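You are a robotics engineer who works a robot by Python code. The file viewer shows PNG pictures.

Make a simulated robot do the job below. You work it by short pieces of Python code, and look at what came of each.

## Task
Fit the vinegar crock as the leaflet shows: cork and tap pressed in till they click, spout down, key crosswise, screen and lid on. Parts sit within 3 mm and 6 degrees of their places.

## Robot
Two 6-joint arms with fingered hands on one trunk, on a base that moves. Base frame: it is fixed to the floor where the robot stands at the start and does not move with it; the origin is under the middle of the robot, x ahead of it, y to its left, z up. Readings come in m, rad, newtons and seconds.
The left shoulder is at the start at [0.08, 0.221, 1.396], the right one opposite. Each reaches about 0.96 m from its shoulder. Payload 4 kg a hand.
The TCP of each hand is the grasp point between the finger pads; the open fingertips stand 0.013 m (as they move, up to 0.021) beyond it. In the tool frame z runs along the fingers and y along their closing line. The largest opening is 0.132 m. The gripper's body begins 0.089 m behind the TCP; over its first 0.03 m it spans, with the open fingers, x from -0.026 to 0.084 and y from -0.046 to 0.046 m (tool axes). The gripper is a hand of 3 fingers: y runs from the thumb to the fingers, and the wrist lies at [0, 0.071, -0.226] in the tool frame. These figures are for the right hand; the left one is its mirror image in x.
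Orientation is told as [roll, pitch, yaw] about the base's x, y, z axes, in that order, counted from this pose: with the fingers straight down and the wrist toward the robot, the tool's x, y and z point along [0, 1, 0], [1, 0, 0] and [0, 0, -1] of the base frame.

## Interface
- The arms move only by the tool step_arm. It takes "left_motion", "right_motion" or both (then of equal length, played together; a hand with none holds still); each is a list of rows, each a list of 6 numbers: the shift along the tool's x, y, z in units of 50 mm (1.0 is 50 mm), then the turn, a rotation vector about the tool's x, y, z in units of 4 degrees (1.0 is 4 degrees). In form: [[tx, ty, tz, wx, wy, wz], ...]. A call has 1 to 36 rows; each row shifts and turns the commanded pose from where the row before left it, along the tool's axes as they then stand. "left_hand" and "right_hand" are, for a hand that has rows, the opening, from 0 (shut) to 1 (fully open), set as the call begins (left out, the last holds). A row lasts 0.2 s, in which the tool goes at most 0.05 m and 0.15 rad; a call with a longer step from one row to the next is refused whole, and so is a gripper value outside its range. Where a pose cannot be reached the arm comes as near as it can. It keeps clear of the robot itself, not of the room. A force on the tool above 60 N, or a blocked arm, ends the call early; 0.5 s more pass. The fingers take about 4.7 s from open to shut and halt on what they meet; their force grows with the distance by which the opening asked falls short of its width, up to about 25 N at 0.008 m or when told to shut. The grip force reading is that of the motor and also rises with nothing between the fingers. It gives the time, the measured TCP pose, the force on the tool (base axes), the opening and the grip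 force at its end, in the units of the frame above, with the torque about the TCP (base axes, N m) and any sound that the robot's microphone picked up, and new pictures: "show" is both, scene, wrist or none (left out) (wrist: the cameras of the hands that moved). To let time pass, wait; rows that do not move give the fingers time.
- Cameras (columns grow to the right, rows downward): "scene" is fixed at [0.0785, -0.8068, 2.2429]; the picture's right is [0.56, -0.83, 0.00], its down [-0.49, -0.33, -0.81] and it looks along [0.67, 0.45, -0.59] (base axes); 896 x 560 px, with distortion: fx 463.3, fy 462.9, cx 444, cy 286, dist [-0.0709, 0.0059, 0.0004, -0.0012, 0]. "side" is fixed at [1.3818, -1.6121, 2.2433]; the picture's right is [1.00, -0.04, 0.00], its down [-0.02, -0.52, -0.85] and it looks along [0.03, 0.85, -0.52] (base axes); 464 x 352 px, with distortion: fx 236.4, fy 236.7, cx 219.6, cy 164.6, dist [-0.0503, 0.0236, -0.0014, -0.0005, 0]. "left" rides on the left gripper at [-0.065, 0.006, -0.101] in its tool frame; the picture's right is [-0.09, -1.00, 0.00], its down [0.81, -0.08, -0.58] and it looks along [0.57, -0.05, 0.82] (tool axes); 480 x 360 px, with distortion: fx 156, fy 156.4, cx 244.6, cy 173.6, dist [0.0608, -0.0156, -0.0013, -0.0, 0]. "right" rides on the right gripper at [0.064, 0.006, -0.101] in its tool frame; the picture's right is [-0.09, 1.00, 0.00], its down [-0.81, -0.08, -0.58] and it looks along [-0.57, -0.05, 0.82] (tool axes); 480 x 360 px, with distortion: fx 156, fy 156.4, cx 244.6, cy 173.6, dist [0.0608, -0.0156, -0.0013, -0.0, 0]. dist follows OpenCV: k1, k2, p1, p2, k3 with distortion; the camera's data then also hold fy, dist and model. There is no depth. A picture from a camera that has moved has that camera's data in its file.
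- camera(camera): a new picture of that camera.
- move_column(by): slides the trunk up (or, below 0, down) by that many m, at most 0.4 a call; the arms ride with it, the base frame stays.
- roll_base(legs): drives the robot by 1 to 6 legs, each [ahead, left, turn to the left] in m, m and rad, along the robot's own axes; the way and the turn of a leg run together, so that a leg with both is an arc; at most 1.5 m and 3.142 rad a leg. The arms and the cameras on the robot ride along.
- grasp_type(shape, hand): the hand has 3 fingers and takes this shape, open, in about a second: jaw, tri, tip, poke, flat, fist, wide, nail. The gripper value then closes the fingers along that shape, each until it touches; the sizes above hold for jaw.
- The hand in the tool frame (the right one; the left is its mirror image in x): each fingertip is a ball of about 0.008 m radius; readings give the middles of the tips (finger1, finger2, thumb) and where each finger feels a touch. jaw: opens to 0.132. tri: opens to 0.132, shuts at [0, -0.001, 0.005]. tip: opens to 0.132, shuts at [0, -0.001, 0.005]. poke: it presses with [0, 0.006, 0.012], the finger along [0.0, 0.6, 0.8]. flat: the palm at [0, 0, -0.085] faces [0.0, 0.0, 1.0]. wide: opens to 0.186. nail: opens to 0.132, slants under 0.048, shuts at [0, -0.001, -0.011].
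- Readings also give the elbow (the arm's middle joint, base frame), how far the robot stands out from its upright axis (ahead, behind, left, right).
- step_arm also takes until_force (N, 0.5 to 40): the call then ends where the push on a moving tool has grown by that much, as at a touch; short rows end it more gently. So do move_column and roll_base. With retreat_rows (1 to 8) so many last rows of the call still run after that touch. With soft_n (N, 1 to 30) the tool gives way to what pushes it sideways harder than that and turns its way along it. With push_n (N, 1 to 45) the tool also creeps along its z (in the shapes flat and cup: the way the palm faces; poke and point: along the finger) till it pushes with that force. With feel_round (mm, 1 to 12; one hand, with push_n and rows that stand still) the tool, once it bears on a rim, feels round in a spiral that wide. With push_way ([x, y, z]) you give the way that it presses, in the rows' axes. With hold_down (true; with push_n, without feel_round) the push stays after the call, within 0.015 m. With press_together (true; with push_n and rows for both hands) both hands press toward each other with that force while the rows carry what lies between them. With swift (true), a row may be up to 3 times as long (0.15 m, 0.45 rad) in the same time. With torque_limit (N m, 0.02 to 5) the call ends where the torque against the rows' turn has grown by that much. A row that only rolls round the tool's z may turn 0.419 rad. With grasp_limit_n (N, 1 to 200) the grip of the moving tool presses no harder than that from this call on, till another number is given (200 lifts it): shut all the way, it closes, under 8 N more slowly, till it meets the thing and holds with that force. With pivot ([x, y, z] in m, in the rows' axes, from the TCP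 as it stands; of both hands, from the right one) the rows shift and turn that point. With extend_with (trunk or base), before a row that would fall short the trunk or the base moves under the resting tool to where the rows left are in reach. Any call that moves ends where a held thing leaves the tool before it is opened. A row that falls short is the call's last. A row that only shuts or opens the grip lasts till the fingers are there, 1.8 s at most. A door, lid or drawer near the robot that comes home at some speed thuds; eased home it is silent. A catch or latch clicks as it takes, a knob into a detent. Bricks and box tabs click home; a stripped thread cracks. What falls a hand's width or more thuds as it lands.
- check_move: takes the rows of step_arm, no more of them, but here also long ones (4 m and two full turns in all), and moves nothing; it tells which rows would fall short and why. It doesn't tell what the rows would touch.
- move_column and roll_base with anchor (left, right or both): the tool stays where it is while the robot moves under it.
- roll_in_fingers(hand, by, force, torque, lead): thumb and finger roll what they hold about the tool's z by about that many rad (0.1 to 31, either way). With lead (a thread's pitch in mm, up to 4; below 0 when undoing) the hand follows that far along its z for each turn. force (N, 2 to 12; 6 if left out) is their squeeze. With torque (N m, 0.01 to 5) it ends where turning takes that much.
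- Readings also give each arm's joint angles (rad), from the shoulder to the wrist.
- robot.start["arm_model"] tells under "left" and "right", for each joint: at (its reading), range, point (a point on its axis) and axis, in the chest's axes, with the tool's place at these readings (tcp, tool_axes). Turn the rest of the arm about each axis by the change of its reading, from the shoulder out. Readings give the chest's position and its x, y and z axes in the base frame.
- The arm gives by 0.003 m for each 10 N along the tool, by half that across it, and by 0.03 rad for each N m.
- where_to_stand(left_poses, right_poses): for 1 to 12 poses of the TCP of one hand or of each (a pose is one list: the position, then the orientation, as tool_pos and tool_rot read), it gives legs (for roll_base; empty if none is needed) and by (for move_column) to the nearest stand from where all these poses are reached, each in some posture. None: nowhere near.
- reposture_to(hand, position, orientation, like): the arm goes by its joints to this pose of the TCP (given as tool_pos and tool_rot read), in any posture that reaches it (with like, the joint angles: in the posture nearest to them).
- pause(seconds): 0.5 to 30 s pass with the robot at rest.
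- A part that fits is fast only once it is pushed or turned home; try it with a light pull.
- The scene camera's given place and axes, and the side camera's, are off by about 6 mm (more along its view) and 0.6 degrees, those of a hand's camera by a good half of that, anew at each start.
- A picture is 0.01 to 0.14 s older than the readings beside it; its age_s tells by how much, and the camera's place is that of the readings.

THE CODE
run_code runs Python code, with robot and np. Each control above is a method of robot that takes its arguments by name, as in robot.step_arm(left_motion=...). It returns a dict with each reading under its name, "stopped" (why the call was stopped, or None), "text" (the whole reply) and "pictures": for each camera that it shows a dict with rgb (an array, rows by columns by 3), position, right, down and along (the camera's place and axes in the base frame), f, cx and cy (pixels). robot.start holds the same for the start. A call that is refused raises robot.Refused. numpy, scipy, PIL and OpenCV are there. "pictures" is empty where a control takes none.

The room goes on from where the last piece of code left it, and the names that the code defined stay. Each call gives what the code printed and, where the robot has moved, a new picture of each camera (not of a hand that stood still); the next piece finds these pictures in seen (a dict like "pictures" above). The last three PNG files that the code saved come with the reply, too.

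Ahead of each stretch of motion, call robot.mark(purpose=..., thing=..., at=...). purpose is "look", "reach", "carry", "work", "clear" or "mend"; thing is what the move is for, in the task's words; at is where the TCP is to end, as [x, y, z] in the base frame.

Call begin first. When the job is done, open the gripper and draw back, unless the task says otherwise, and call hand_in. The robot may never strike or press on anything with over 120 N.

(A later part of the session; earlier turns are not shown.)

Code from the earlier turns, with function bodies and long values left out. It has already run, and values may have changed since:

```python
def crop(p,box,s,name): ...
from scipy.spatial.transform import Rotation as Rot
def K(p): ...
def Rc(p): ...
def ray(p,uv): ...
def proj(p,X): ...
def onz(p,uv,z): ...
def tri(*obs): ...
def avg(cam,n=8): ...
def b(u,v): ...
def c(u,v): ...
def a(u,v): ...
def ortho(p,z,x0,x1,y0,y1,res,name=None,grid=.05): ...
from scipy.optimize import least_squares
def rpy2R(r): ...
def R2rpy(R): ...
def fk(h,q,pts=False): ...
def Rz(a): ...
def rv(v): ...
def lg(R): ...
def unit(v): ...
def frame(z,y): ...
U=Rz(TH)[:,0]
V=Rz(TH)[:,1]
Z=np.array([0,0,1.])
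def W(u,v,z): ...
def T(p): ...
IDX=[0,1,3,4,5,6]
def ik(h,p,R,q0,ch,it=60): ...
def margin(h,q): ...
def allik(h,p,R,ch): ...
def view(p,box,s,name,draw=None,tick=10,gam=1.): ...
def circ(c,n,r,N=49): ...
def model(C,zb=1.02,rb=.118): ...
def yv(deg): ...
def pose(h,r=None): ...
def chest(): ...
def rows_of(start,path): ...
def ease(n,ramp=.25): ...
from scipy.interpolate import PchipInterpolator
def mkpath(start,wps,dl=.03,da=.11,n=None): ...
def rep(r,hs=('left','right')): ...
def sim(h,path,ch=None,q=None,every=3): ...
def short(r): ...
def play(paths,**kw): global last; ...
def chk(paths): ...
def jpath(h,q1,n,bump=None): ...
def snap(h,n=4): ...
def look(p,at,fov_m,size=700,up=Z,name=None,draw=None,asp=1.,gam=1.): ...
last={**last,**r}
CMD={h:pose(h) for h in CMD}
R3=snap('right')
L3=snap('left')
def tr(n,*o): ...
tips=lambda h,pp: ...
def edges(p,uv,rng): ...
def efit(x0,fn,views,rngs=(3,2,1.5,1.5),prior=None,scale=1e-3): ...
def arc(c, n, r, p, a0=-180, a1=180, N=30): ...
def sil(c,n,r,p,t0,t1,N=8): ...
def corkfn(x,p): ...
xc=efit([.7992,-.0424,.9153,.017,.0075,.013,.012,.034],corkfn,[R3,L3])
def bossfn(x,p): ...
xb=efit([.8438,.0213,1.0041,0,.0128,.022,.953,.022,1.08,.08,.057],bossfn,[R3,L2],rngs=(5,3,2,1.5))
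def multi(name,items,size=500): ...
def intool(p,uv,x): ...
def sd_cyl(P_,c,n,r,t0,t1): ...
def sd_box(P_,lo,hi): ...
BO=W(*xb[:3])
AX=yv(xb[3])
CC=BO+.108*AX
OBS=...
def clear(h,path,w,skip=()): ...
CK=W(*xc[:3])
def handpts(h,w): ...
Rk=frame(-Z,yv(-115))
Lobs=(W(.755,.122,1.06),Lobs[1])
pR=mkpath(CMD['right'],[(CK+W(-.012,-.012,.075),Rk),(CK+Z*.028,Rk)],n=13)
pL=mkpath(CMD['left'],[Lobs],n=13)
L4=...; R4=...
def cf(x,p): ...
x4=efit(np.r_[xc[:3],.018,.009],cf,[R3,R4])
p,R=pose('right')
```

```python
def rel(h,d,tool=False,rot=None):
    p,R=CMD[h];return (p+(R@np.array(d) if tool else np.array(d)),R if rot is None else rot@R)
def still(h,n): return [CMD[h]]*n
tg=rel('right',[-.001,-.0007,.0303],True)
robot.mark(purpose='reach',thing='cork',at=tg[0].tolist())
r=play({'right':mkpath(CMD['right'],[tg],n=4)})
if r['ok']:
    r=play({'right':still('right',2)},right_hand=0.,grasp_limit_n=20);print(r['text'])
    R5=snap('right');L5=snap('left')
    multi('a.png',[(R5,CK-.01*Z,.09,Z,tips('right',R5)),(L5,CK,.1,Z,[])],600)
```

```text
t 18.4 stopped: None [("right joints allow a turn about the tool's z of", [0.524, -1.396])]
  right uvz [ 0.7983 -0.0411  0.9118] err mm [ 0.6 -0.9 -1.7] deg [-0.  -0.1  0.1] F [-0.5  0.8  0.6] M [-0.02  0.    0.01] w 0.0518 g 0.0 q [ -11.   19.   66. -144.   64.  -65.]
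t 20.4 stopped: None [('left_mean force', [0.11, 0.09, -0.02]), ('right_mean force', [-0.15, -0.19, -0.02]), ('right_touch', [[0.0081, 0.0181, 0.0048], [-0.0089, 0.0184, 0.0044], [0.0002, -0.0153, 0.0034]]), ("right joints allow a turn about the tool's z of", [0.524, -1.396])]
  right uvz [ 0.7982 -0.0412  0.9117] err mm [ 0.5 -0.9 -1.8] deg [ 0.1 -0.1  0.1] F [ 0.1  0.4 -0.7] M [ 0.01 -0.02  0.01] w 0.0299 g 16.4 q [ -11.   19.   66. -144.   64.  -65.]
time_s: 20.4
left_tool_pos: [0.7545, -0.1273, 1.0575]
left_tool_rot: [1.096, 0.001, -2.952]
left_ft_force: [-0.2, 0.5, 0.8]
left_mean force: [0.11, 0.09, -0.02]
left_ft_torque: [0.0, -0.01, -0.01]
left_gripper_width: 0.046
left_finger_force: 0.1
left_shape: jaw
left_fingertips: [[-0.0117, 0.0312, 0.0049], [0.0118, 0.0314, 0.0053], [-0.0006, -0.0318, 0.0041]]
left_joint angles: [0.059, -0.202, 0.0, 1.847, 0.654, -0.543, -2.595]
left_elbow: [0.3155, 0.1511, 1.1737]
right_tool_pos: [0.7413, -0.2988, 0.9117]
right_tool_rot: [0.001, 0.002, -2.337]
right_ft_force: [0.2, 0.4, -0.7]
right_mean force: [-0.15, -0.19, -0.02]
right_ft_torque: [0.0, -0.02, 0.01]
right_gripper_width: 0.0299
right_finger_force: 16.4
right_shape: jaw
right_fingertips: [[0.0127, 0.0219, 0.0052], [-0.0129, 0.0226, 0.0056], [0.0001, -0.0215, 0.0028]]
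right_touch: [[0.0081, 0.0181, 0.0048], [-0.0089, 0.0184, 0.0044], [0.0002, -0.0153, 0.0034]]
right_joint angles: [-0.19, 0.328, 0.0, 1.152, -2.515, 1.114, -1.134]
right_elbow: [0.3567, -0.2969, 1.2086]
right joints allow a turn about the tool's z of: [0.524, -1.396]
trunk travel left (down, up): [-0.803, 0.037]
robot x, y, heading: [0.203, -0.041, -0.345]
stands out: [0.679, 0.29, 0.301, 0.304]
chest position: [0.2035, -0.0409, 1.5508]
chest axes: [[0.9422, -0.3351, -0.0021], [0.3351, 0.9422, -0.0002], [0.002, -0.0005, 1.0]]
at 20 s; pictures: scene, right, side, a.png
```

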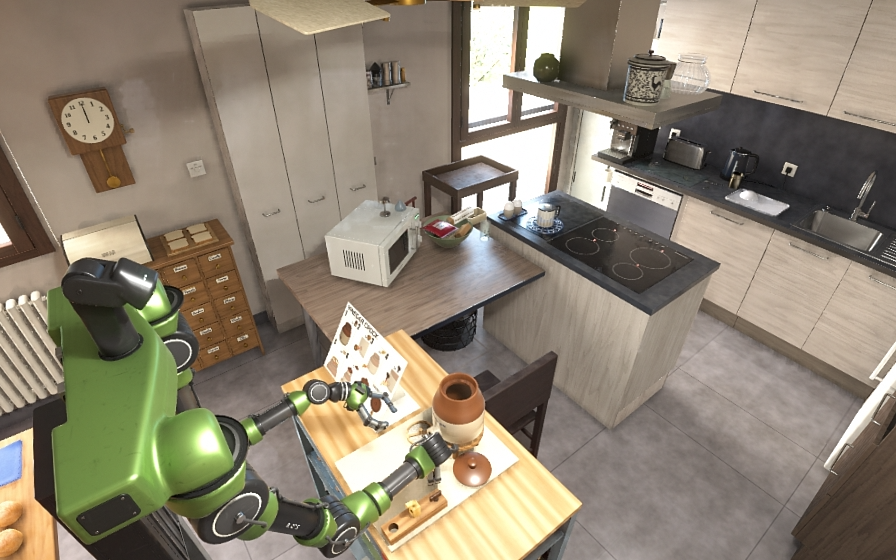

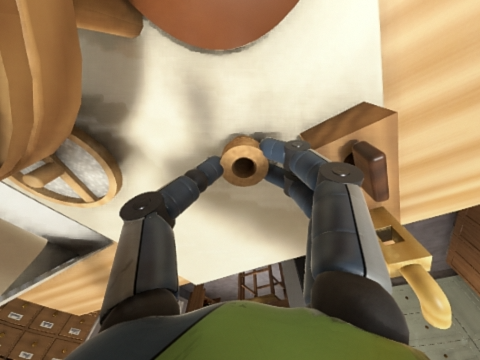

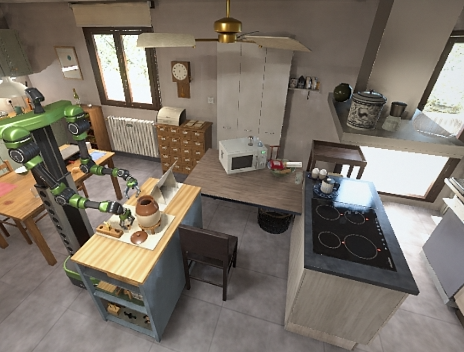

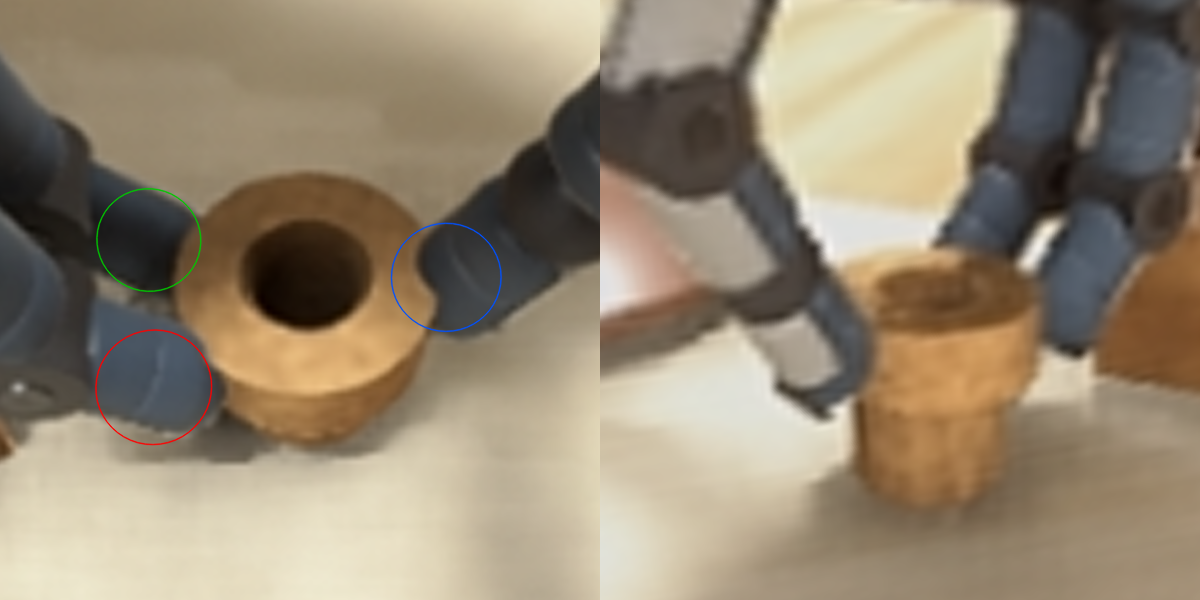

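```python
def corkhand(x,p,tool=None):
    tp,tR=tool or p['tool'];c=tp+tR@x[:3];n=-tR@unit([x[3],x[4],1])
    if p['h']=='right': return [arc(c,n,.0182,p,130,230,14),arc(c,n,.0182,p,-25,55,12),arc(c,n,.009,p),arc(c-.034*n,n,.013,p,-25,35,8)]
    return [arc(c-.034*n,n,.013,p,-70,70,12)]+sil(c,n,.013,p,-.018,-.032)
xh=efit([0,.001,-.001,0,0],corkhand,[R5])
multi('a.png',[(R5,CK-.01*Z,.07,Z,corkhand(xh,R5)),(R5,W(.72,-.117,.94),.12,Z,[])],650)
Rin=frame(AX,-V)
pre=(BO-AX*.047,Rin)
p0=CMD['right'][0]
def mid(Ra,Rb,t): return Ra@rv(lg(Ra.T@Rb)*t)
pR=mkpath(CMD['right'],[(p0+W(-.003,.001,.02),Rk),(W(.778,-.02,.975),mid(Rk,Rin,.2)),(W(.778,.012,1.003),mid(Rk,Rin,.7)),pre],da=.085)
sim('right',pR,every=2);clear('right',pR,.03);chk({'right':pR})
def handdist(pathR,wR,poseL,wL):
    A=handpts('right',wR);B=handpts('left',wL);m=(9,)
    for i,(p,R) in enumerate(pathR):
        pl=poseL[i] if isinstance(poseL,list) else poseL;PB=B[:,:3]@pl[1].T+pl[0]
        d=np.linalg.norm((A[:,:3]@R.T+p)[:,None]-PB[None],axis=2)-A[:,3][:,None]-B[:,3][None];m=min(m,(d.min(),i,np.unravel_index(d.argmin(),d.shape)))
    print('hands apart',m)
handdist(pR,.03,pose('left'),.046)
```

```text
fit [ 0.0023 -0.0005 -0.0048  0.0076 -0.0097] sd [0.0003 0.0001 0.0004 0.0071 0.017 ] med res 0.15
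0 [ 0.797 -0.04   0.921] wrist [ 0.767 -0.104  1.146] elbow [ 0.43 -0.17  1.21] [ -11.   19.   67. -145.   65.  -64.] 0.0001
2 [ 0.793 -0.038  0.941] wrist [ 0.755 -0.1    1.166] elbow [ 0.42 -0.17  1.2 ] [ -12.   16.   74. -146.   67.  -62.] 0.0000
4 [ 0.785 -0.03   0.961] wrist [ 0.721 -0.087  1.181] elbow [ 0.39 -0.17  1.19] [ -14.   11.   84. -149.   64.  -63.] 0.0000
6 [ 0.778 -0.02   0.975] wrist [ 0.683 -0.072  1.185] elbow [ 0.35 -0.17  1.18] [ -18.    6.   91. -153.   59.  -65.] 0.0000
8 [ 0.776 -0.012  0.984] wrist [ 0.651 -0.06   1.179] elbow [ 0.33 -0.18  1.18] [ -21.    2.   95. -155.   51.  -69.] 0.0000
10 [ 0.775 -0.004  0.992] wrist [ 0.622 -0.05   1.167] elbow [ 0.31 -0.18  1.18] [ -23.   -2.   96. -158.   43.  -73.] 0.0000
12 [0.775 0.003 0.998] wrist [ 0.599 -0.043  1.149] elbow [ 0.29 -0.19  1.17] [ -26.   -4.   96. -159.   33.  -78.] 0.0000
14 [0.776 0.008 1.002] wrist [ 0.58  -0.038  1.125] elbow [ 0.28 -0.2   1.17] [ -28.   -6.   94. -157.   23.  -87.] 0.0000
16 [0.778 0.012 1.003] wrist [ 0.567 -0.037  1.097] elbow [ 0.27 -0.2   1.17] [ -29.   -7.   90. -145.   12. -106.] 0.0000
18 [0.783 0.016 1.003] wrist [ 0.561 -0.038  1.065] elbow [ 0.28 -0.2   1.17] [ -30.   -6.   84.  -81.    7. -177.] 0.0001
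20 [0.789 0.019 1.003] wrist [ 0.562 -0.04   1.034] elbow [ 0.29 -0.19  1.17] [ -29.   -5.   77.  -35.   15. -230.] 0.0001
22 [0.794 0.021 1.003] wrist [ 0.566 -0.042  1.013] elbow [ 0.3  -0.18  1.17] [ -29.   -3.   71.  -27.   22. -242.] 0.0000
24 [0.796 0.022 1.003] wrist [ 0.569 -0.043  1.003] elbow [ 0.31 -0.18  1.18] [ -28.   -1.   68.  -26.   26. -246.] 0.0001
margin -74.5 max step 46.3
clear right {'crock': (35, 0, 57), 'stand': (32, 0, 39), 'boss': (14, 0, 51), 'table': (27, 0, 0), 'rack': (15, 0, 2), 'key': (25, 0, 7), 'tap': (44, 24, 61)}
check: right hand would fall short: row 20, 21, 22 (row 20: joint 6 at its end (1 is at the shoulder); short by 0.004 m and 0.087 rad; another posture of the arm reaches the last pose; with extend_with the robot looks for a place from which the rows are in reach)
right fingertips at the last pose, as now bent (base frame): [[0.758, -0.261, 1.015], [0.758, -0.262, 0.991], [0.772, -0.219, 1.003]]
hands apart (np.float64(0.031851554717482446), 14, (np.int64(42), np.int64(0)))
at 20 s; pictures: scene, side, a.png
```

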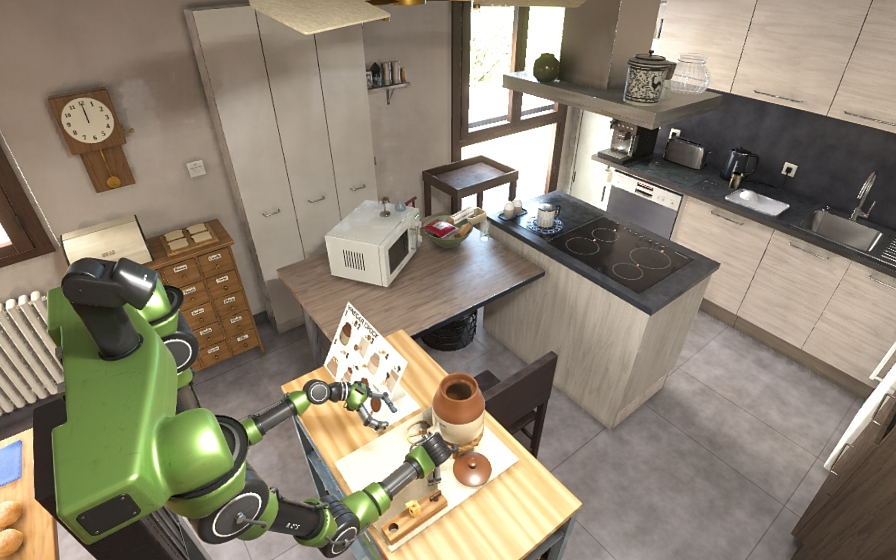

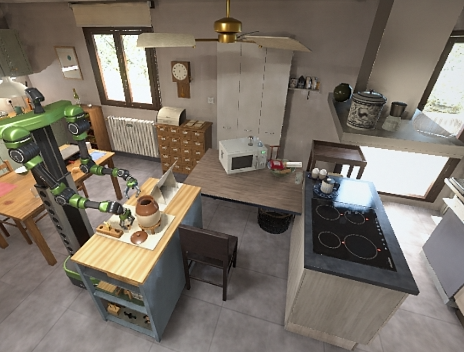

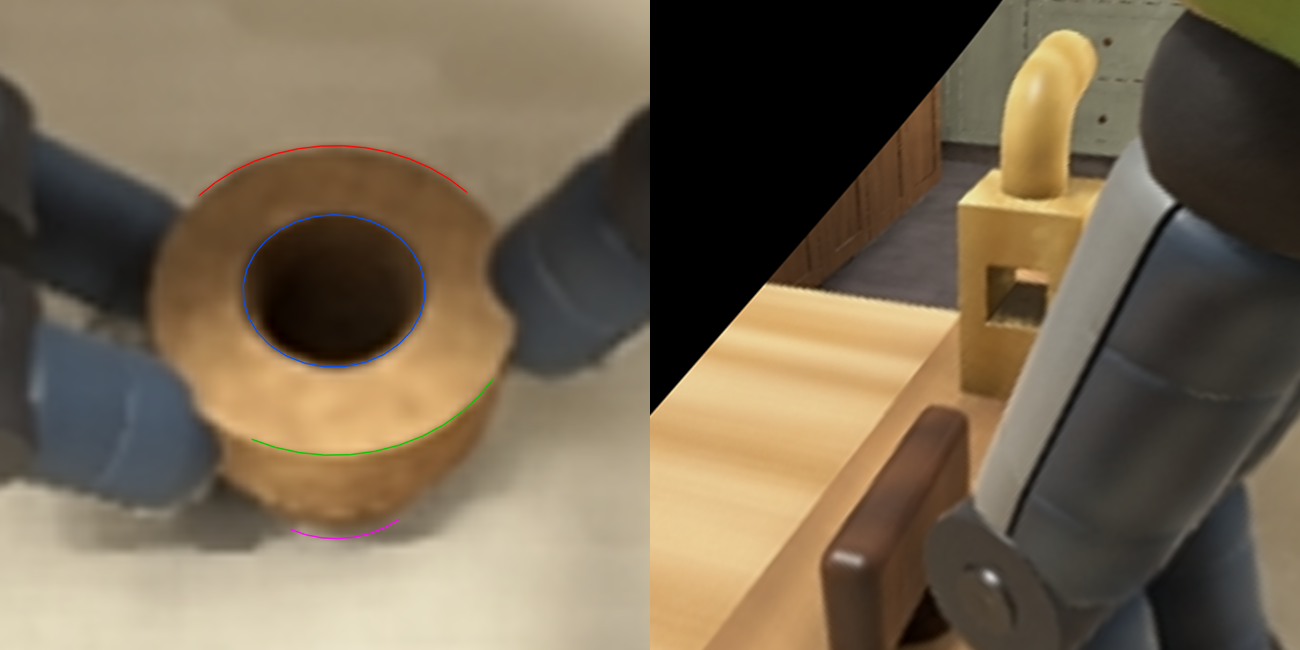

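```python
ch=chest()
def Rroll(deg): return frame(AX,Z*np.cos(np.radians(deg))+np.cross(Z,AX)*np.sin(np.radians(deg)))
def show(h,n,p,R,ch=None): print(h,n,[(np.degrees(q[IDX]).round().astype(int).tolist(),int(np.degrees(margin(h,q)))) for q in allik(h,p,R,ch or chest())])
for ro in range(-120,181,30): show('right',ro,BO-AX*.03,Rroll(ro))
for h in('right','left'):
    for s in(1,-1):
        show(h,'tap %d'%s,W(.68,-.117,.945),frame(-Z,s*V));show(h,'tapup %d'%s,W(.68,-.117,.99),frame(-Z,s*V));show(h,'tapin %d'%s,BO-AX*.08,Rroll(90*s));show(h,'tapend %d'%s,BO-AX*.04,Rroll(90*s))
show('right','keyin',W(.805,.021,1.04),frame(-Z,-U));show('right','keyin',W(.805,.021,1.04),frame(-Z,U));show('right','key',W(.76,-.117,.93),frame(-Z,V))
```

```text
right -120 [([-28, 6, 52, 172, -51, -59], -7), ([-28, 6, 52, -8, 51, 121], 49)]
right -90 [([-27, 1, 65, 152, -27, -64], 12), ([-27, 1, 65, -28, 27, 116], 56)]
right -60 [([-28, -1, 74, 75, -7, -11], 64), ([-28, -1, 74, -105, 7, 169], 2)]
right -30 [([-32, -1, 78, -21, -23, 62], 65), ([-32, -1, 78, 159, 23, -118], 5)]
right 0 [([-36, 2, 77, -42, -44, 59], 68), ([-36, 2, 77, 138, 44, -121], 26)]
right 30 [([-40, 6, 70, -59, -61, 50], 54), ([-40, 6, 70, 121, 61, -130], 42)]
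right 60 [([-43, 11, 59, -75, -75, 40], 40), ([-43, 11, 59, 105, 75, -140], 32)]
right 90 [([-44, 17, 44, -93, -85, 29], 29), ([-44, 17, 44, 87, 85, -151], 21)]
right 120 [([-43, 25, 22, -111, -95, 20], 19), ([-43, 25, 22, 69, 95, -160], 11)]
right 150 []
right 180 []
right tap 1 [([-21, 7, 87, -39, -106, -77], 8), ([-21, 7, 87, 141, 106, 103], 8)]
right tapup 1 [([-21, 7, 94, -41, -112, -82], 3), ([-21, 7, 94, 139, 112, 98], 3)]
right tapin 1 [([-49, 10, 54, -90, -90, 26], 25), ([-49, 10, 54, 90, 90, -154], 18)]
right tapend 1 [([-45, 15, 46, -92, -86, 29], 28), ([-45, 15, 46, 88, 86, -151], 20)]
right tap -1 [([-2, 3, 92, 40, -93, 94], 21), ([-2, 3, 92, -140, 93, -86], 21)]
right tapup -1 [([-2, 3, 99, 41, -99, 99], 16), ([-2, 3, 99, -139, 99, -81], 16)]
right tapin -1 [([-31, -6, 72, 161, -25, -72], 3), ([-31, -6, 72, -19, 25, 108], 60)]
right tapend -1 [([-28, 0, 67, 153, -26, -65], 10), ([-28, 0, 67, -27, 26, 115], 57)]
left tap 1 [([-36, 18, 73, 34, -68, 120], 47), ([-36, 18, 73, -146, 68, -60], 17)]
left tapup 1 [([-36, 17, 81, 32, -74, 124], 40), ([-36, 17, 81, -148, 74, -56], 16)]
left tapin 1 [([-30, -6, 73, 154, -26, -66], 10), ([-30, -6, 73, -26, 26, 114], 57)]
left tapend 1 [([-26, -1, 67, 147, -28, -60], 16), ([-26, -1, 67, -33, 28, 120], 52)]
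left tap -1 [([-47, 38, 40, -27, -108, -44], 7), ([-47, 38, 40, 153, 108, 136], 7)]
left tapup -1 [([-47, 35, 52, -29, -116, -49], -1), ([-47, 35, 52, 151, 116, 131], -1)]
left tapin -1 [([-48, 8, 56, -91, -88, 26], 27), ([-48, 8, 56, 89, 88, -154], 17)]
left tapend -1 [([-44, 14, 48, -93, -84, 28], 30), ([-44, 14, 48, 87, 84, -152], 19)]
right keyin [([-26, 20, 85, -17, -69, -154], 18), ([-26, 20, 85, 163, 69, 26], 1)]
right keyin [([-20, 45, 43, 16, -125, 25], -10), ([-20, 45, 43, -164, 125, -155], -10)]
right key [([-18, 20, 67, -38, -99, -75], 16), ([-18, 20, 67, 142, 99, 105], 16)]
at 20 s; pictures: none, as the robot has not moved
```

```python
def calib(h):
    q0=np.array(last[h+'_joint angles']);cp,cR=chest();p0,R0_=fk(h,q0);pm,Rm=pose(h);return pm-(cR@p0+cp),(cR@R0_).T@Rm
def wpath(h,start,lead,via,end,br,n,shape=lambda t:np.array([t,t,t])):
    # cartesian lead-in, then wrist joints interpolated while the TCP follows a spline
    ch=chest();cp,cR=ch;q=np.array(last[h+'_joint angles'])
    for p,R in [start]+lead: q,_=ik(h,p,R,q,ch)
    p0=([start]+lead)[-1][0];q1=allik(h,end[0],end[1],ch)[br];q0=q.copy()
    pts=np.array([p0]+via+[end[0]]);f=PchipInterpolator(np.linspace(0,1,len(pts)),pts);out=list(lead)
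    for t in ease(n,.12):
        q[4:]=q0[4:]+(q1[4:]-q0[4:])*shape(t)
        def e(x):
            q[[0,1,3]]=x;return cR@fk(h,q)[0]+cp-f(t)
        s=least_squares(e,q[[0,1,3]].copy());e(s.x);out.append((f(t),cR@fk(h,q)[1]))
    out=[(p,Rot.from_matrix(R).as_matrix()) for p,R in out];out[-1]=end;return out
def mx(h,pa):
    rw=np.array(rows_of(CMD[h],pa));m=np.linalg.norm(rw[:,:3],axis=1).max()*.05,np.linalg.norm(rw[:,3:],axis=1).max()*np.radians(4);print('n',len(rw),'max row',np.round(m,3),'total rot',np.linalg.norm(rw[:,3:],axis=1).sum()*4);return m[0]<.05 and m[1]<.15
lead=[(p0+W(0,0,.008),Rk),(p0+W(-.003,.001,.024),Rk)]
for end,br,n in(((BO-AX*.047,Rin),1,40),((BO-AX*.047,Rroll(0)),0,34),((BO-AX*.047,Rroll(40)),0,34)):
    pR=wpath('right',CMD['right'],lead,[W(.775,-.035,.995),W(.775,-.01,1.01)],end,br,n)
    sim('right',pR,every=5);clear('right',pR,.03);handdist(pR,.03,pose('left'),.046);mx('right',pR)
```

```text
0 [ 0.798 -0.04   0.921] wrist [ 0.768 -0.104  1.147] elbow [ 0.43 -0.17  1.21] [ -11.   19.   67. -145.   65.  -64.] 0.0001
5 [ 0.789 -0.04   0.952] wrist [ 0.759 -0.14   1.164] elbow [ 0.42 -0.18  1.2 ] [  -7.   16.   74. -138.   65.  -51.] 0.0000
10 [ 0.78  -0.039  0.979] wrist [ 0.74  -0.211  1.136] elbow [ 0.4  -0.2   1.19] [   1.   13.   74. -122.   59.  -27.] 0.0000
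15 [ 0.775 -0.035  0.995] wrist [ 0.708 -0.248  1.072] elbow [ 0.39 -0.21  1.19] [   7.   11.   65. -105.   53.   -3.] 0.0000
20 [ 0.774 -0.026  1.004] wrist [ 0.66  -0.234  1.006] elbow [ 0.37 -0.2   1.18] [  5.   8.  57. -89.  48.  21.] 0.0000
25 [ 0.774 -0.015  1.009] wrist [ 0.615 -0.185  0.969] elbow [ 0.34 -0.19  1.18] [ -2.   4.  55. -73.  42.  45.] 0.0000
30 [ 0.777 -0.003  1.01 ] wrist [ 0.583 -0.129  0.961] elbow [ 0.32 -0.19  1.18] [-13.   1.  57. -56.  36.  69.] 0.0000
35 [0.786 0.01  1.008] wrist [ 0.569 -0.077  0.977] elbow [ 0.31 -0.18  1.18] [-23.  -1.  62. -40.  31.  93.] 0.0000
40 [0.796 0.021 1.004] wrist [ 0.569 -0.045  1.001] elbow [ 0.31 -0.18  1.18] [-28.  -1.  67. -27.  26. 112.] 0.0000
41 [0.796 0.022 1.003] wrist [ 0.569 -0.043  1.003] elbow [ 0.31 -0.18  1.18] [-28.  -1.  68. -26.  26. 114.] 0.0001
margin 18.5 max step 4.8
clear right {'crock': (34, 0, 57), 'stand': (31, 0, 39), 'boss': (13, 4, 39), 'table': (24, 28, 46), 'rack': (-7, 28, 59), 'key': (-17, 22, 52), 'tap': (-51, 25, 59)}
hands apart (np.float64(0.04123146016492162), 41, (np.int64(41), np.int64(15)))
n 42 max row [0.016 0.157] total rot 288.3921269501073
0 [ 0.798 -0.04   0.921] wrist [ 0.768 -0.104  1.147] elbow [ 0.43 -0.17  1.21] [ -11.   19.   67. -145.   65.  -64.] 0.0001
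5 [ 0.788 -0.04   0.956] wrist [ 0.726 -0.142  1.16 ] elbow [ 0.39 -0.18  1.19] [  -7.   11.   81. -137.   58.  -52.] 0.0000
10 [ 0.778 -0.038  0.985] wrist [ 0.666 -0.187  1.131] elbow [ 0.33 -0.19  1.18] [  -2.    1.   87. -121.   40.  -32.] 0.0000
15 [ 0.774 -0.031  1.   ] wrist [ 0.619 -0.188  1.084] elbow [ 0.29 -0.19  1.17] [  -2.   -5.   86. -104.   22.  -12.] 0.0000
20 [ 0.774 -0.019  1.008] wrist [ 0.583 -0.151  1.048] elbow [ 0.27 -0.2   1.17] [ -9.  -8.  83. -87.   4.   7.] 0.0000
25 [ 0.776 -0.005  1.01 ] wrist [ 0.559 -0.095  1.035] elbow [ 0.26 -0.2   1.17] [-20.  -9.  81. -71. -14.  27.] 0.0000
30 [0.786 0.01  1.008] wrist [ 0.556 -0.026  1.048] elbow [ 0.28 -0.19  1.17] [-32.  -5.  80. -54. -32.  47.] 0.0000
35 [0.796 0.022 1.003] wrist [0.571 0.028 1.074] elbow [ 0.31 -0.17  1.18] [-38.  -0.  79. -43. -45.  61.] 0.0001
margin 18.5 max step 4.2
clear right {'crock': (34, 0, 57), 'stand': (31, 0, 39), 'boss': (13, 0, 51), 'table': (27, 0, 0), 'rack': (16, 0, 2), 'key': (25, 0, 7), 'tap': (-25, 24, 59)}
hands apart (np.float64(0.02933674566412534), 35, (np.int64(57), np.int64(18)))
n 36 max row [0.016 0.146] total rot 229.95170463392148
0 [ 0.798 -0.04   0.921] wrist [ 0.768 -0.104  1.147] elbow [ 0.43 -0.17  1.21] [ -11.   19.   67. -145.   65.  -64.] 0.0001
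5 [ 0.788 -0.04   0.956] wrist [ 0.717 -0.135  1.161] elbow [ 0.38 -0.18  1.19] [  -8.    9.   83. -139.   56.  -53.] 0.0000
10 [ 0.778 -0.038  0.985] wrist [ 0.65  -0.167  1.136] elbow [ 0.31 -0.19  1.18] [  -5.   -1.   91. -126.   35.  -35.] 0.0000
15 [ 0.774 -0.031  1.   ] wrist [ 0.603 -0.162  1.098] elbow [ 0.27 -0.2   1.17] [  -6.   -7.   91. -112.   13.  -18.] 0.0000
20 [ 0.774 -0.019  1.008] wrist [ 0.571 -0.125  1.066] elbow [ 0.25 -0.2   1.18] [-14. -10.  88. -99.  -9.  -0.] 0.0000
25 [ 0.776 -0.005  1.01 ] wrist [ 0.552 -0.068  1.048] elbow [ 0.26 -0.2   1.17] [-25.  -9.  83. -86. -30.  17.] 0.0000
30 [0.786 0.01  1.008] wrist [0.553 0.007 1.047] elbow [ 0.3  -0.18  1.17] [-37.  -3.  77. -73. -52.  35.] 0.0000
35 [0.796 0.022 1.003] wrist [0.572 0.073 1.057] elbow [ 0.34 -0.14  1.18] [-43.   6.  69. -64. -67.  47.] 0.0001
margin 18.5 max step 4.3
clear right {'crock': (34, 0, 57), 'stand': (31, 0, 39), 'boss': (13, 0, 51), 'table': (27, 0, 0), 'rack': (16, 0, 2), 'key': (25, 0, 7), 'tap': (-28, 19, 57)}
hands apart (np.float64(0.03407047886175489), 35, (np.int64(11), np.int64(15)))
n 36 max row [0.016 0.137] total rot 201.9723193892291
at 20 s; pictures: none, as the robot has not moved
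```

```python
Rin=Rroll(0);pre=(BO-AX*.046,Rin)
pR=wpath('right',CMD['right'],lead,[W(.777,-.03,1.02),W(.775,-.005,1.055),W(.783,.012,1.04)],pre,0,34)
sim('right',pR,every=3);clear('right',pR,.03);handdist(pR,.03,pose('left'),.046);mx('right',pR);chk({'right':pR})
```

```text
0 [ 0.798 -0.04   0.921] wrist [ 0.768 -0.104  1.147] elbow [ 0.43 -0.17  1.21] [ -11.   19.   67. -145.   65.  -64.] 0.0001
3 [ 0.792 -0.039  0.948] wrist [ 0.748 -0.116  1.167] elbow [ 0.41 -0.17  1.2 ] [ -10.   15.   76. -143.   64.  -59.] 0.0000
6 [ 0.784 -0.037  0.982] wrist [ 0.703 -0.153  1.172] elbow [ 0.36 -0.19  1.18] [  -6.    7.   88. -134.   54.  -48.] 0.0000
9 [ 0.778 -0.033  1.011] wrist [ 0.667 -0.177  1.162] elbow [ 0.32 -0.19  1.18] [  -3.    1.   93. -124.   44.  -36.] 0.0000
12 [ 0.776 -0.025  1.031] wrist [ 0.64  -0.185  1.14 ] elbow [ 0.3  -0.19  1.17] [  -2.   -3.   94. -114.   33.  -24.] 0.0000
15 [ 0.775 -0.015  1.048] wrist [ 0.618 -0.177  1.116] elbow [ 0.28 -0.19  1.17] [  -4.   -6.   93. -104.   22.  -12.] 0.0000
18 [ 0.775 -0.005  1.055] wrist [ 0.598 -0.158  1.091] elbow [ 0.27 -0.2   1.17] [ -7.  -8.  90. -94.  11.  -1.] 0.0000
21 [0.777 0.002 1.052] wrist [ 0.582 -0.13   1.069] elbow [ 0.26 -0.2   1.17] [-13.  -9.  87. -84.   0.  11.] 0.0000
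24 [0.78  0.009 1.045] wrist [ 0.569 -0.096  1.056] elbow [ 0.26 -0.2   1.17] [-19.  -8.  85. -74. -10.  23.] 0.0000
27 [0.785 0.014 1.036] wrist [ 0.561 -0.06   1.052] elbow [ 0.27 -0.2   1.17] [-26.  -7.  83. -64. -21.  35.] 0.0000
30 [0.79  0.018 1.023] wrist [ 0.559 -0.02   1.057] elbow [ 0.28 -0.19  1.17] [-32.  -5.  81. -54. -32.  46.] 0.0000
33 [0.796 0.021 1.008] wrist [0.567 0.017 1.069] elbow [ 0.3  -0.18  1.18] [-37.  -1.  80. -45. -42.  57.] 0.0000
35 [0.797 0.022 1.003] wrist [0.572 0.028 1.074] elbow [ 0.31 -0.17  1.18] [-38.   0.  79. -43. -45.  60.] 0.0001
margin 18.5 max step 4.2
clear right {'crock': (34, 0, 57), 'stand': (31, 0, 39), 'boss': (13, 0, 51), 'table': (27, 0, 0), 'rack': (16, 0, 2), 'key': (25, 0, 7), 'tap': (-5, 18, 57)}
hands apart (np.float64(0.02887794397335675), 35, (np.int64(57), np.int64(18)))
n 36 max row [0.016 0.146] total rot 231.83632008859487
check: every row is in reach
at 20 s; pictures: scene, side
```

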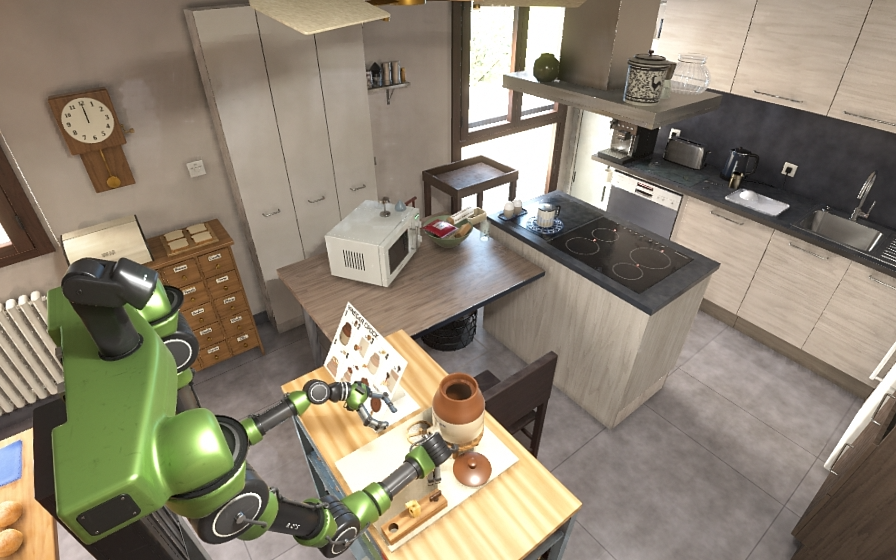

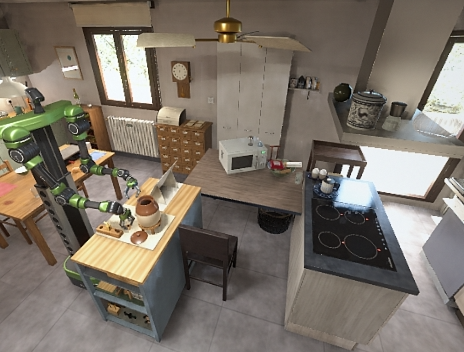

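```python
def clear(h,path,w,skip=()):
    Hp=handpts(h,w);res={}
    for i,(p,R) in enumerate(path):
        P_=Hp[:,:3]@R.T+p
        for k,f in OBS.items():
            if k in skip: continue
            d=f(P_)-Hp[:,3];j=d.argmin()
            if k not in res or d[j]<res[k][0]: res[k]=(d[j],i,j)
    print('clear',h,{k:(round(v[0]*1e3),v[1],int(v[2])) for k,v in res.items() if v[0]<.05});return min(v[0] for v in res.values())
pR=wpath('right',CMD['right'],lead,[W(.777,-.025,1.04),W(.775,.005,1.085),W(.783,.016,1.05)],pre,0,34,shape=lambda t:np.array([t,t+.07*t*(1-t),t]))
sim('right',pR,every=7);c_=clear('right',pR,.03);handdist(pR,.03,pose('left'),.046)
if c_>.012 and mx('right',pR) and chk({'right':pR}):
    robot.mark(purpose='carry',thing='cork',at=pre[0].tolist())
    r=play({'right':pR});print(r.get('right_touch'),r['right_fingertips'])
    R6=snap('right');L6=snap('left')
    multi('a.png',[(p,BO-.02*AX,.09,Z,[circ(BO,AX,.0131),circ(BO,AX,.0225)]+corkhand(xh,p,R6['tool'])) for p in(R6,L6)],650)
```

```text
0 [ 0.798 -0.04   0.921] wrist [ 0.768 -0.104  1.147] elbow [ 0.43 -0.17  1.21] [ -11.   19.   67. -145.   65.  -64.] 0.0001
7 [ 0.782 -0.033  1.006] wrist [ 0.682 -0.16   1.179] elbow [ 0.34 -0.19  1.18] [  -5.    3.   93. -130.   50.  -44.] 0.0000
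14 [ 0.775 -0.01   1.07 ] wrist [ 0.619 -0.173  1.141] elbow [ 0.28 -0.19  1.17] [  -4.   -6.   97. -107.   24.  -16.] 0.0000
21 [0.777 0.01  1.077] wrist [ 0.581 -0.121  1.085] elbow [ 0.26 -0.2   1.17] [-14.  -9.  90. -84.  -1.  11.] 0.0000
28 [0.787 0.018 1.038] wrist [ 0.559 -0.043  1.058] elbow [ 0.27 -0.2   1.17] [-29.  -7.  83. -61. -26.  39.] 0.0000
35 [0.797 0.022 1.003] wrist [0.572 0.028 1.074] elbow [ 0.31 -0.17  1.18] [-38.   0.  79. -43. -45.  60.] 0.0001
margin 18.5 max step 4.7
clear right {'crock': (34, 0, 57), 'stand': (31, 0, 39), 'boss': (13, 0, 51), 'table': (27, 0, 0), 'rack': (16, 0, 2), 'key': (25, 0, 7), 'tap': (16, 25, 59)}
hands apart (np.float64(0.02887794397335675), 35, (np.int64(57), np.int64(18)))
n 36 max row [0.016 0.149] total rot 233.4207173112661
check: every row is in reach
t 28.3 stopped: None [('right_touch', [[0.0084, 0.0152, 0.0043], [-0.0114, 0.0187, 0.0047], [-0.0006, -0.0164, 0.003]]), ("right joints allow a turn about the tool's z of", [0.873, -2.618])]
  right uvz [0.7979 0.022  1.0033] err mm [ 0.5 -0.2 -0. ] deg [-0.2 -0.   0.2] F [-0.2 -0.9 -0.3] M [-0.   -0.05  0.01] w 0.0303 g 14.0 q [-38.  -0.  80. -43. -45.  60.]
[[0.0084, 0.0152, 0.0043], [-0.0114, 0.0187, 0.0047], [-0.0006, -0.0164, 0.003]] [[0.012, 0.0201, 0.0039], [-0.0129, 0.0226, 0.0056], [0.0001, -0.0215, 0.0028]]
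at 28 s; pictures: scene, right, side, a.png
```

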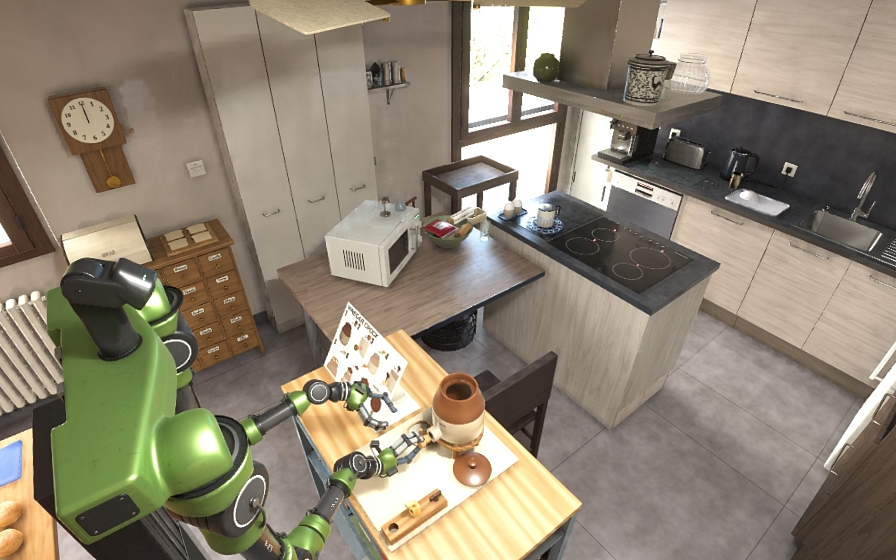

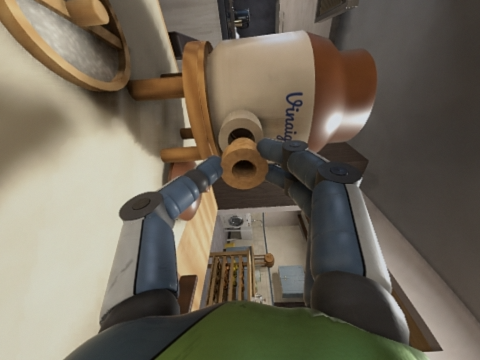

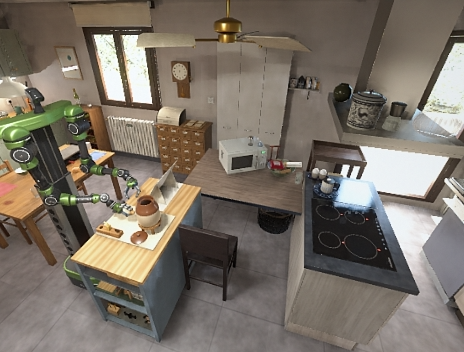

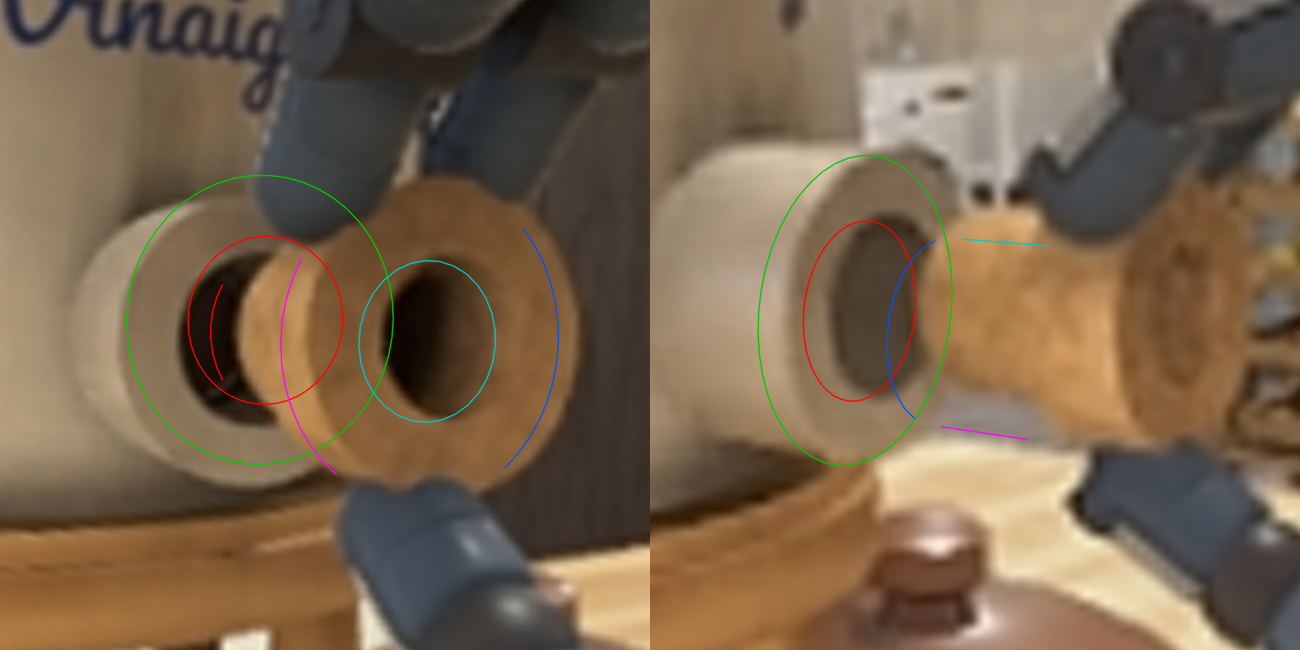

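```python
def dirv(yaw,pit): return yv(yaw)*np.cos(np.radians(pit))+Z*np.sin(np.radians(pit))
dL=unit(BO-L6['position']);eL1=unit(np.cross(dL,Z));eL2=np.cross(eL1,dL)
def f6(x,p):
    b_=W(*x[:3]);c=W(*x[3:6]);n=dirv(x[6],x[7]);a_=yv(x[10])
    if p['h']=='right':
        return [arc(b_,a_,.0131,p,-70,70,14),arc(b_,a_,.0225,p,-85,60,14)]+sil(b_,a_,.0225,p,.004,.022)+[arc(c,n,.0182,p,130,230,14),arc(c,n,.0182,p,-45,25,12),arc(c,n,.009,p),arc(c+.014*n,n,.0182,p,-50,-20,6),arc(c+.014*n,n,.0182,p,18,32,4)]
    o=x[8]*eL1+x[9]*eL2;b_=b_+o;c=c+o
    return [arc(b_,a_,.0131,p,-90,100,14),arc(b_,a_,.0225,p,-125,-80,6),arc(b_,a_,.0225,p,80,125,6),arc(b_,a_,.0225,p,-20,60,8)]+sil(b_,a_,.0225,p,.004,.022)+[arc(c,n,.0182,p,-60,30,12),arc(c+.034*n,n,.013,p,-60,60,12)]+sil(c,n,.013,p,.023,.032)+[arc(c,n,.0182,p,150,230,10)]
x6=efit([.8434,.022,1.0005,.792,.0215,1.003,-1.4,0,.004,.003,-1.4],f6,[R6,L6],rngs=(2,1.5,1.5,1.2))
multi('a.png',[(p,BO-.02*AX,.09,Z,f6(x6,p)) for p in(R6,L6)],650)
def f7(x,p):
    cc=W(x[0],x[1],0)
    if p is R3: return [arc(cc+x[2]*Z,Z,x[3],p,-45,0,20)]
    if p is R6: return [arc(cc+x[2]*Z,Z,x[3],p,-55,10,20),sil(cc,Z,x[3],p,1.,1.07)[1],sil(cc,Z,x[4],p,1.14,1.155)[1],arc(cc+x[5]*Z,Z,x[4],p,-60,60,20),sil(cc,Z,x[4],p,1.14,1.155)[0]]
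x7=efit([.951,.019,1.078,.08,.058,1.16],f7,[R3,R6],prior=lambda x:(x-[.951,.019,1.078,.08,.058,1.16])/.02)
multi('b.png',[(p,CC+1.07*Z,.26,Z,f7(x7,p)) for p in(R6,R3)],650)
```

```text
fit [ 0.84    0.0236  1.0004  0.7938  0.0209  1.0031 -1.8708 -2.1982  0.0026
  0.0042 -0.5724] sd [0.0006 0.0002 0.0001 0.0004 0.0003 0.0001 0.4718 0.5393 0.0003 0.0002
 1.0605] med res 0.19
fit [0.9519 0.0213 1.0782 0.0811 0.0591 1.1574] sd [0.0005 0.0002 0.0001 0.0004 0.0002 0.0021] med res 0.1
at 28 s; pictures: a.png, b.png
```

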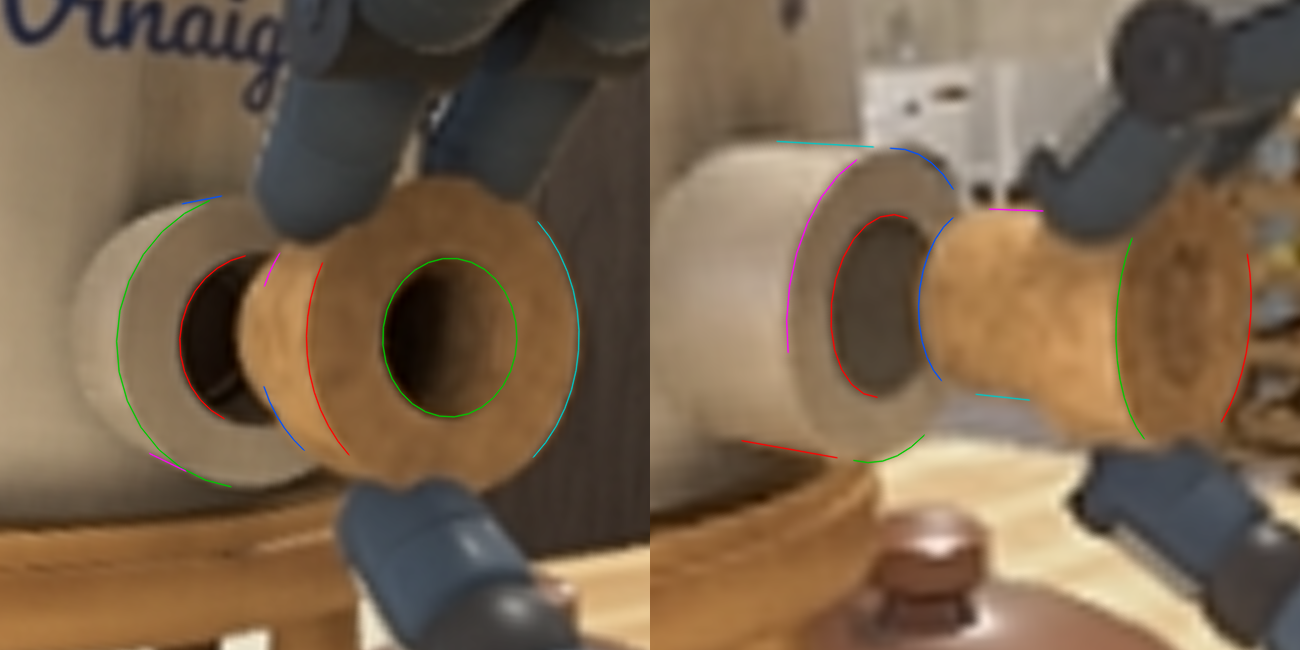

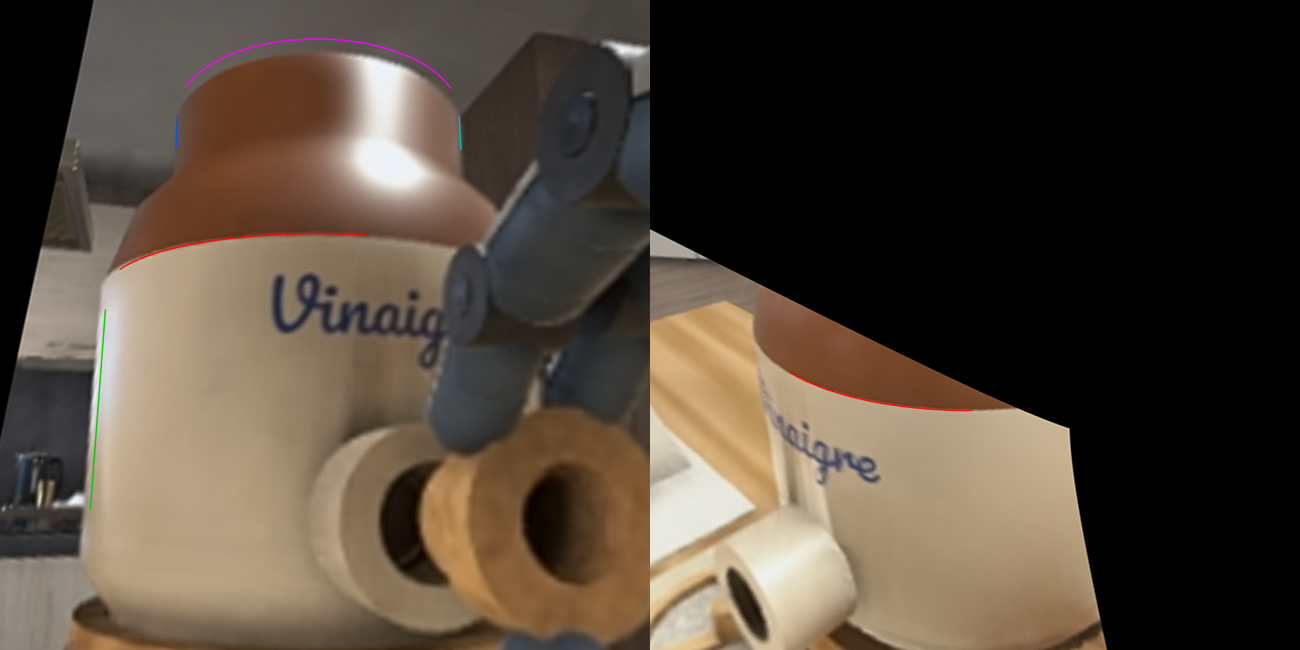

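```python
AX=yv(-1.1);BO=W(.8412,.0232,1.0004);CC=W(.9519,.0213,0)
def rot_between(a_,b_):
    a_=unit(a_);b_=unit(b_);v=np.cross(a_,b_);return rv(unit(v)*np.arctan2(np.linalg.norm(v),a_@b_))
n6=dirv(x6[6],x6[7]);tip6=W(*x6[3:6])+.034*n6
dR=rot_between(n6,AX);pm,Rm=pose('right');pc,Rcm=CMD['right']
def at_tip(X): return (X+dR@(pm-tip6)+(pc-pm),dR@Rcm)
path=mkpath(CMD['right'],[at_tip(BO-AX*.005)],n=3)+[at_tip(BO+AX*s) for s in np.arange(-.003,.0191,.002)]
robot.mark(purpose='work',thing='cork',at=path[-1][0].tolist())
r=play({'right':path},until_force=4);print(r.get('right_touch'),r['right_fingertips'])
print('travel',(pose('right')[0]-pm)@AX)
R7=snap('right');L7=snap('left')
multi('a.png',[(p,BO-.01*AX,.09,Z,[]) for p in(R7,L7)],650)
```

```text
t 31.6 stopped: None [('right_touch', [[0.0084, 0.0153, 0.0043], [-0.0111, 0.0183, 0.0046], [-0.0012, -0.0161, 0.0042]]), ("right joints allow a turn about the tool's z of", [0.698, -1.745])]
  right uvz [0.8304 0.024  0.9993] err mm [ 0.7 -0.8 -1.5] deg [-0.1  0.2  0.2] F [-1.8  1.   0.7] M [ 0.02 -0.    0.02] w 0.0303 g 14.8 q [-35.   4.  72. -45. -39.  61.]
[[0.0084, 0.0153, 0.0043], [-0.0111, 0.0183, 0.0046], [-0.0012, -0.0161, 0.0042]] [[0.012, 0.0201, 0.0039], [-0.0125, 0.0227, 0.0043], [0.0001, -0.023, 0.0029]]
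travel 0.03247739885866872
at 32 s; pictures: scene, right, side, a.png
```

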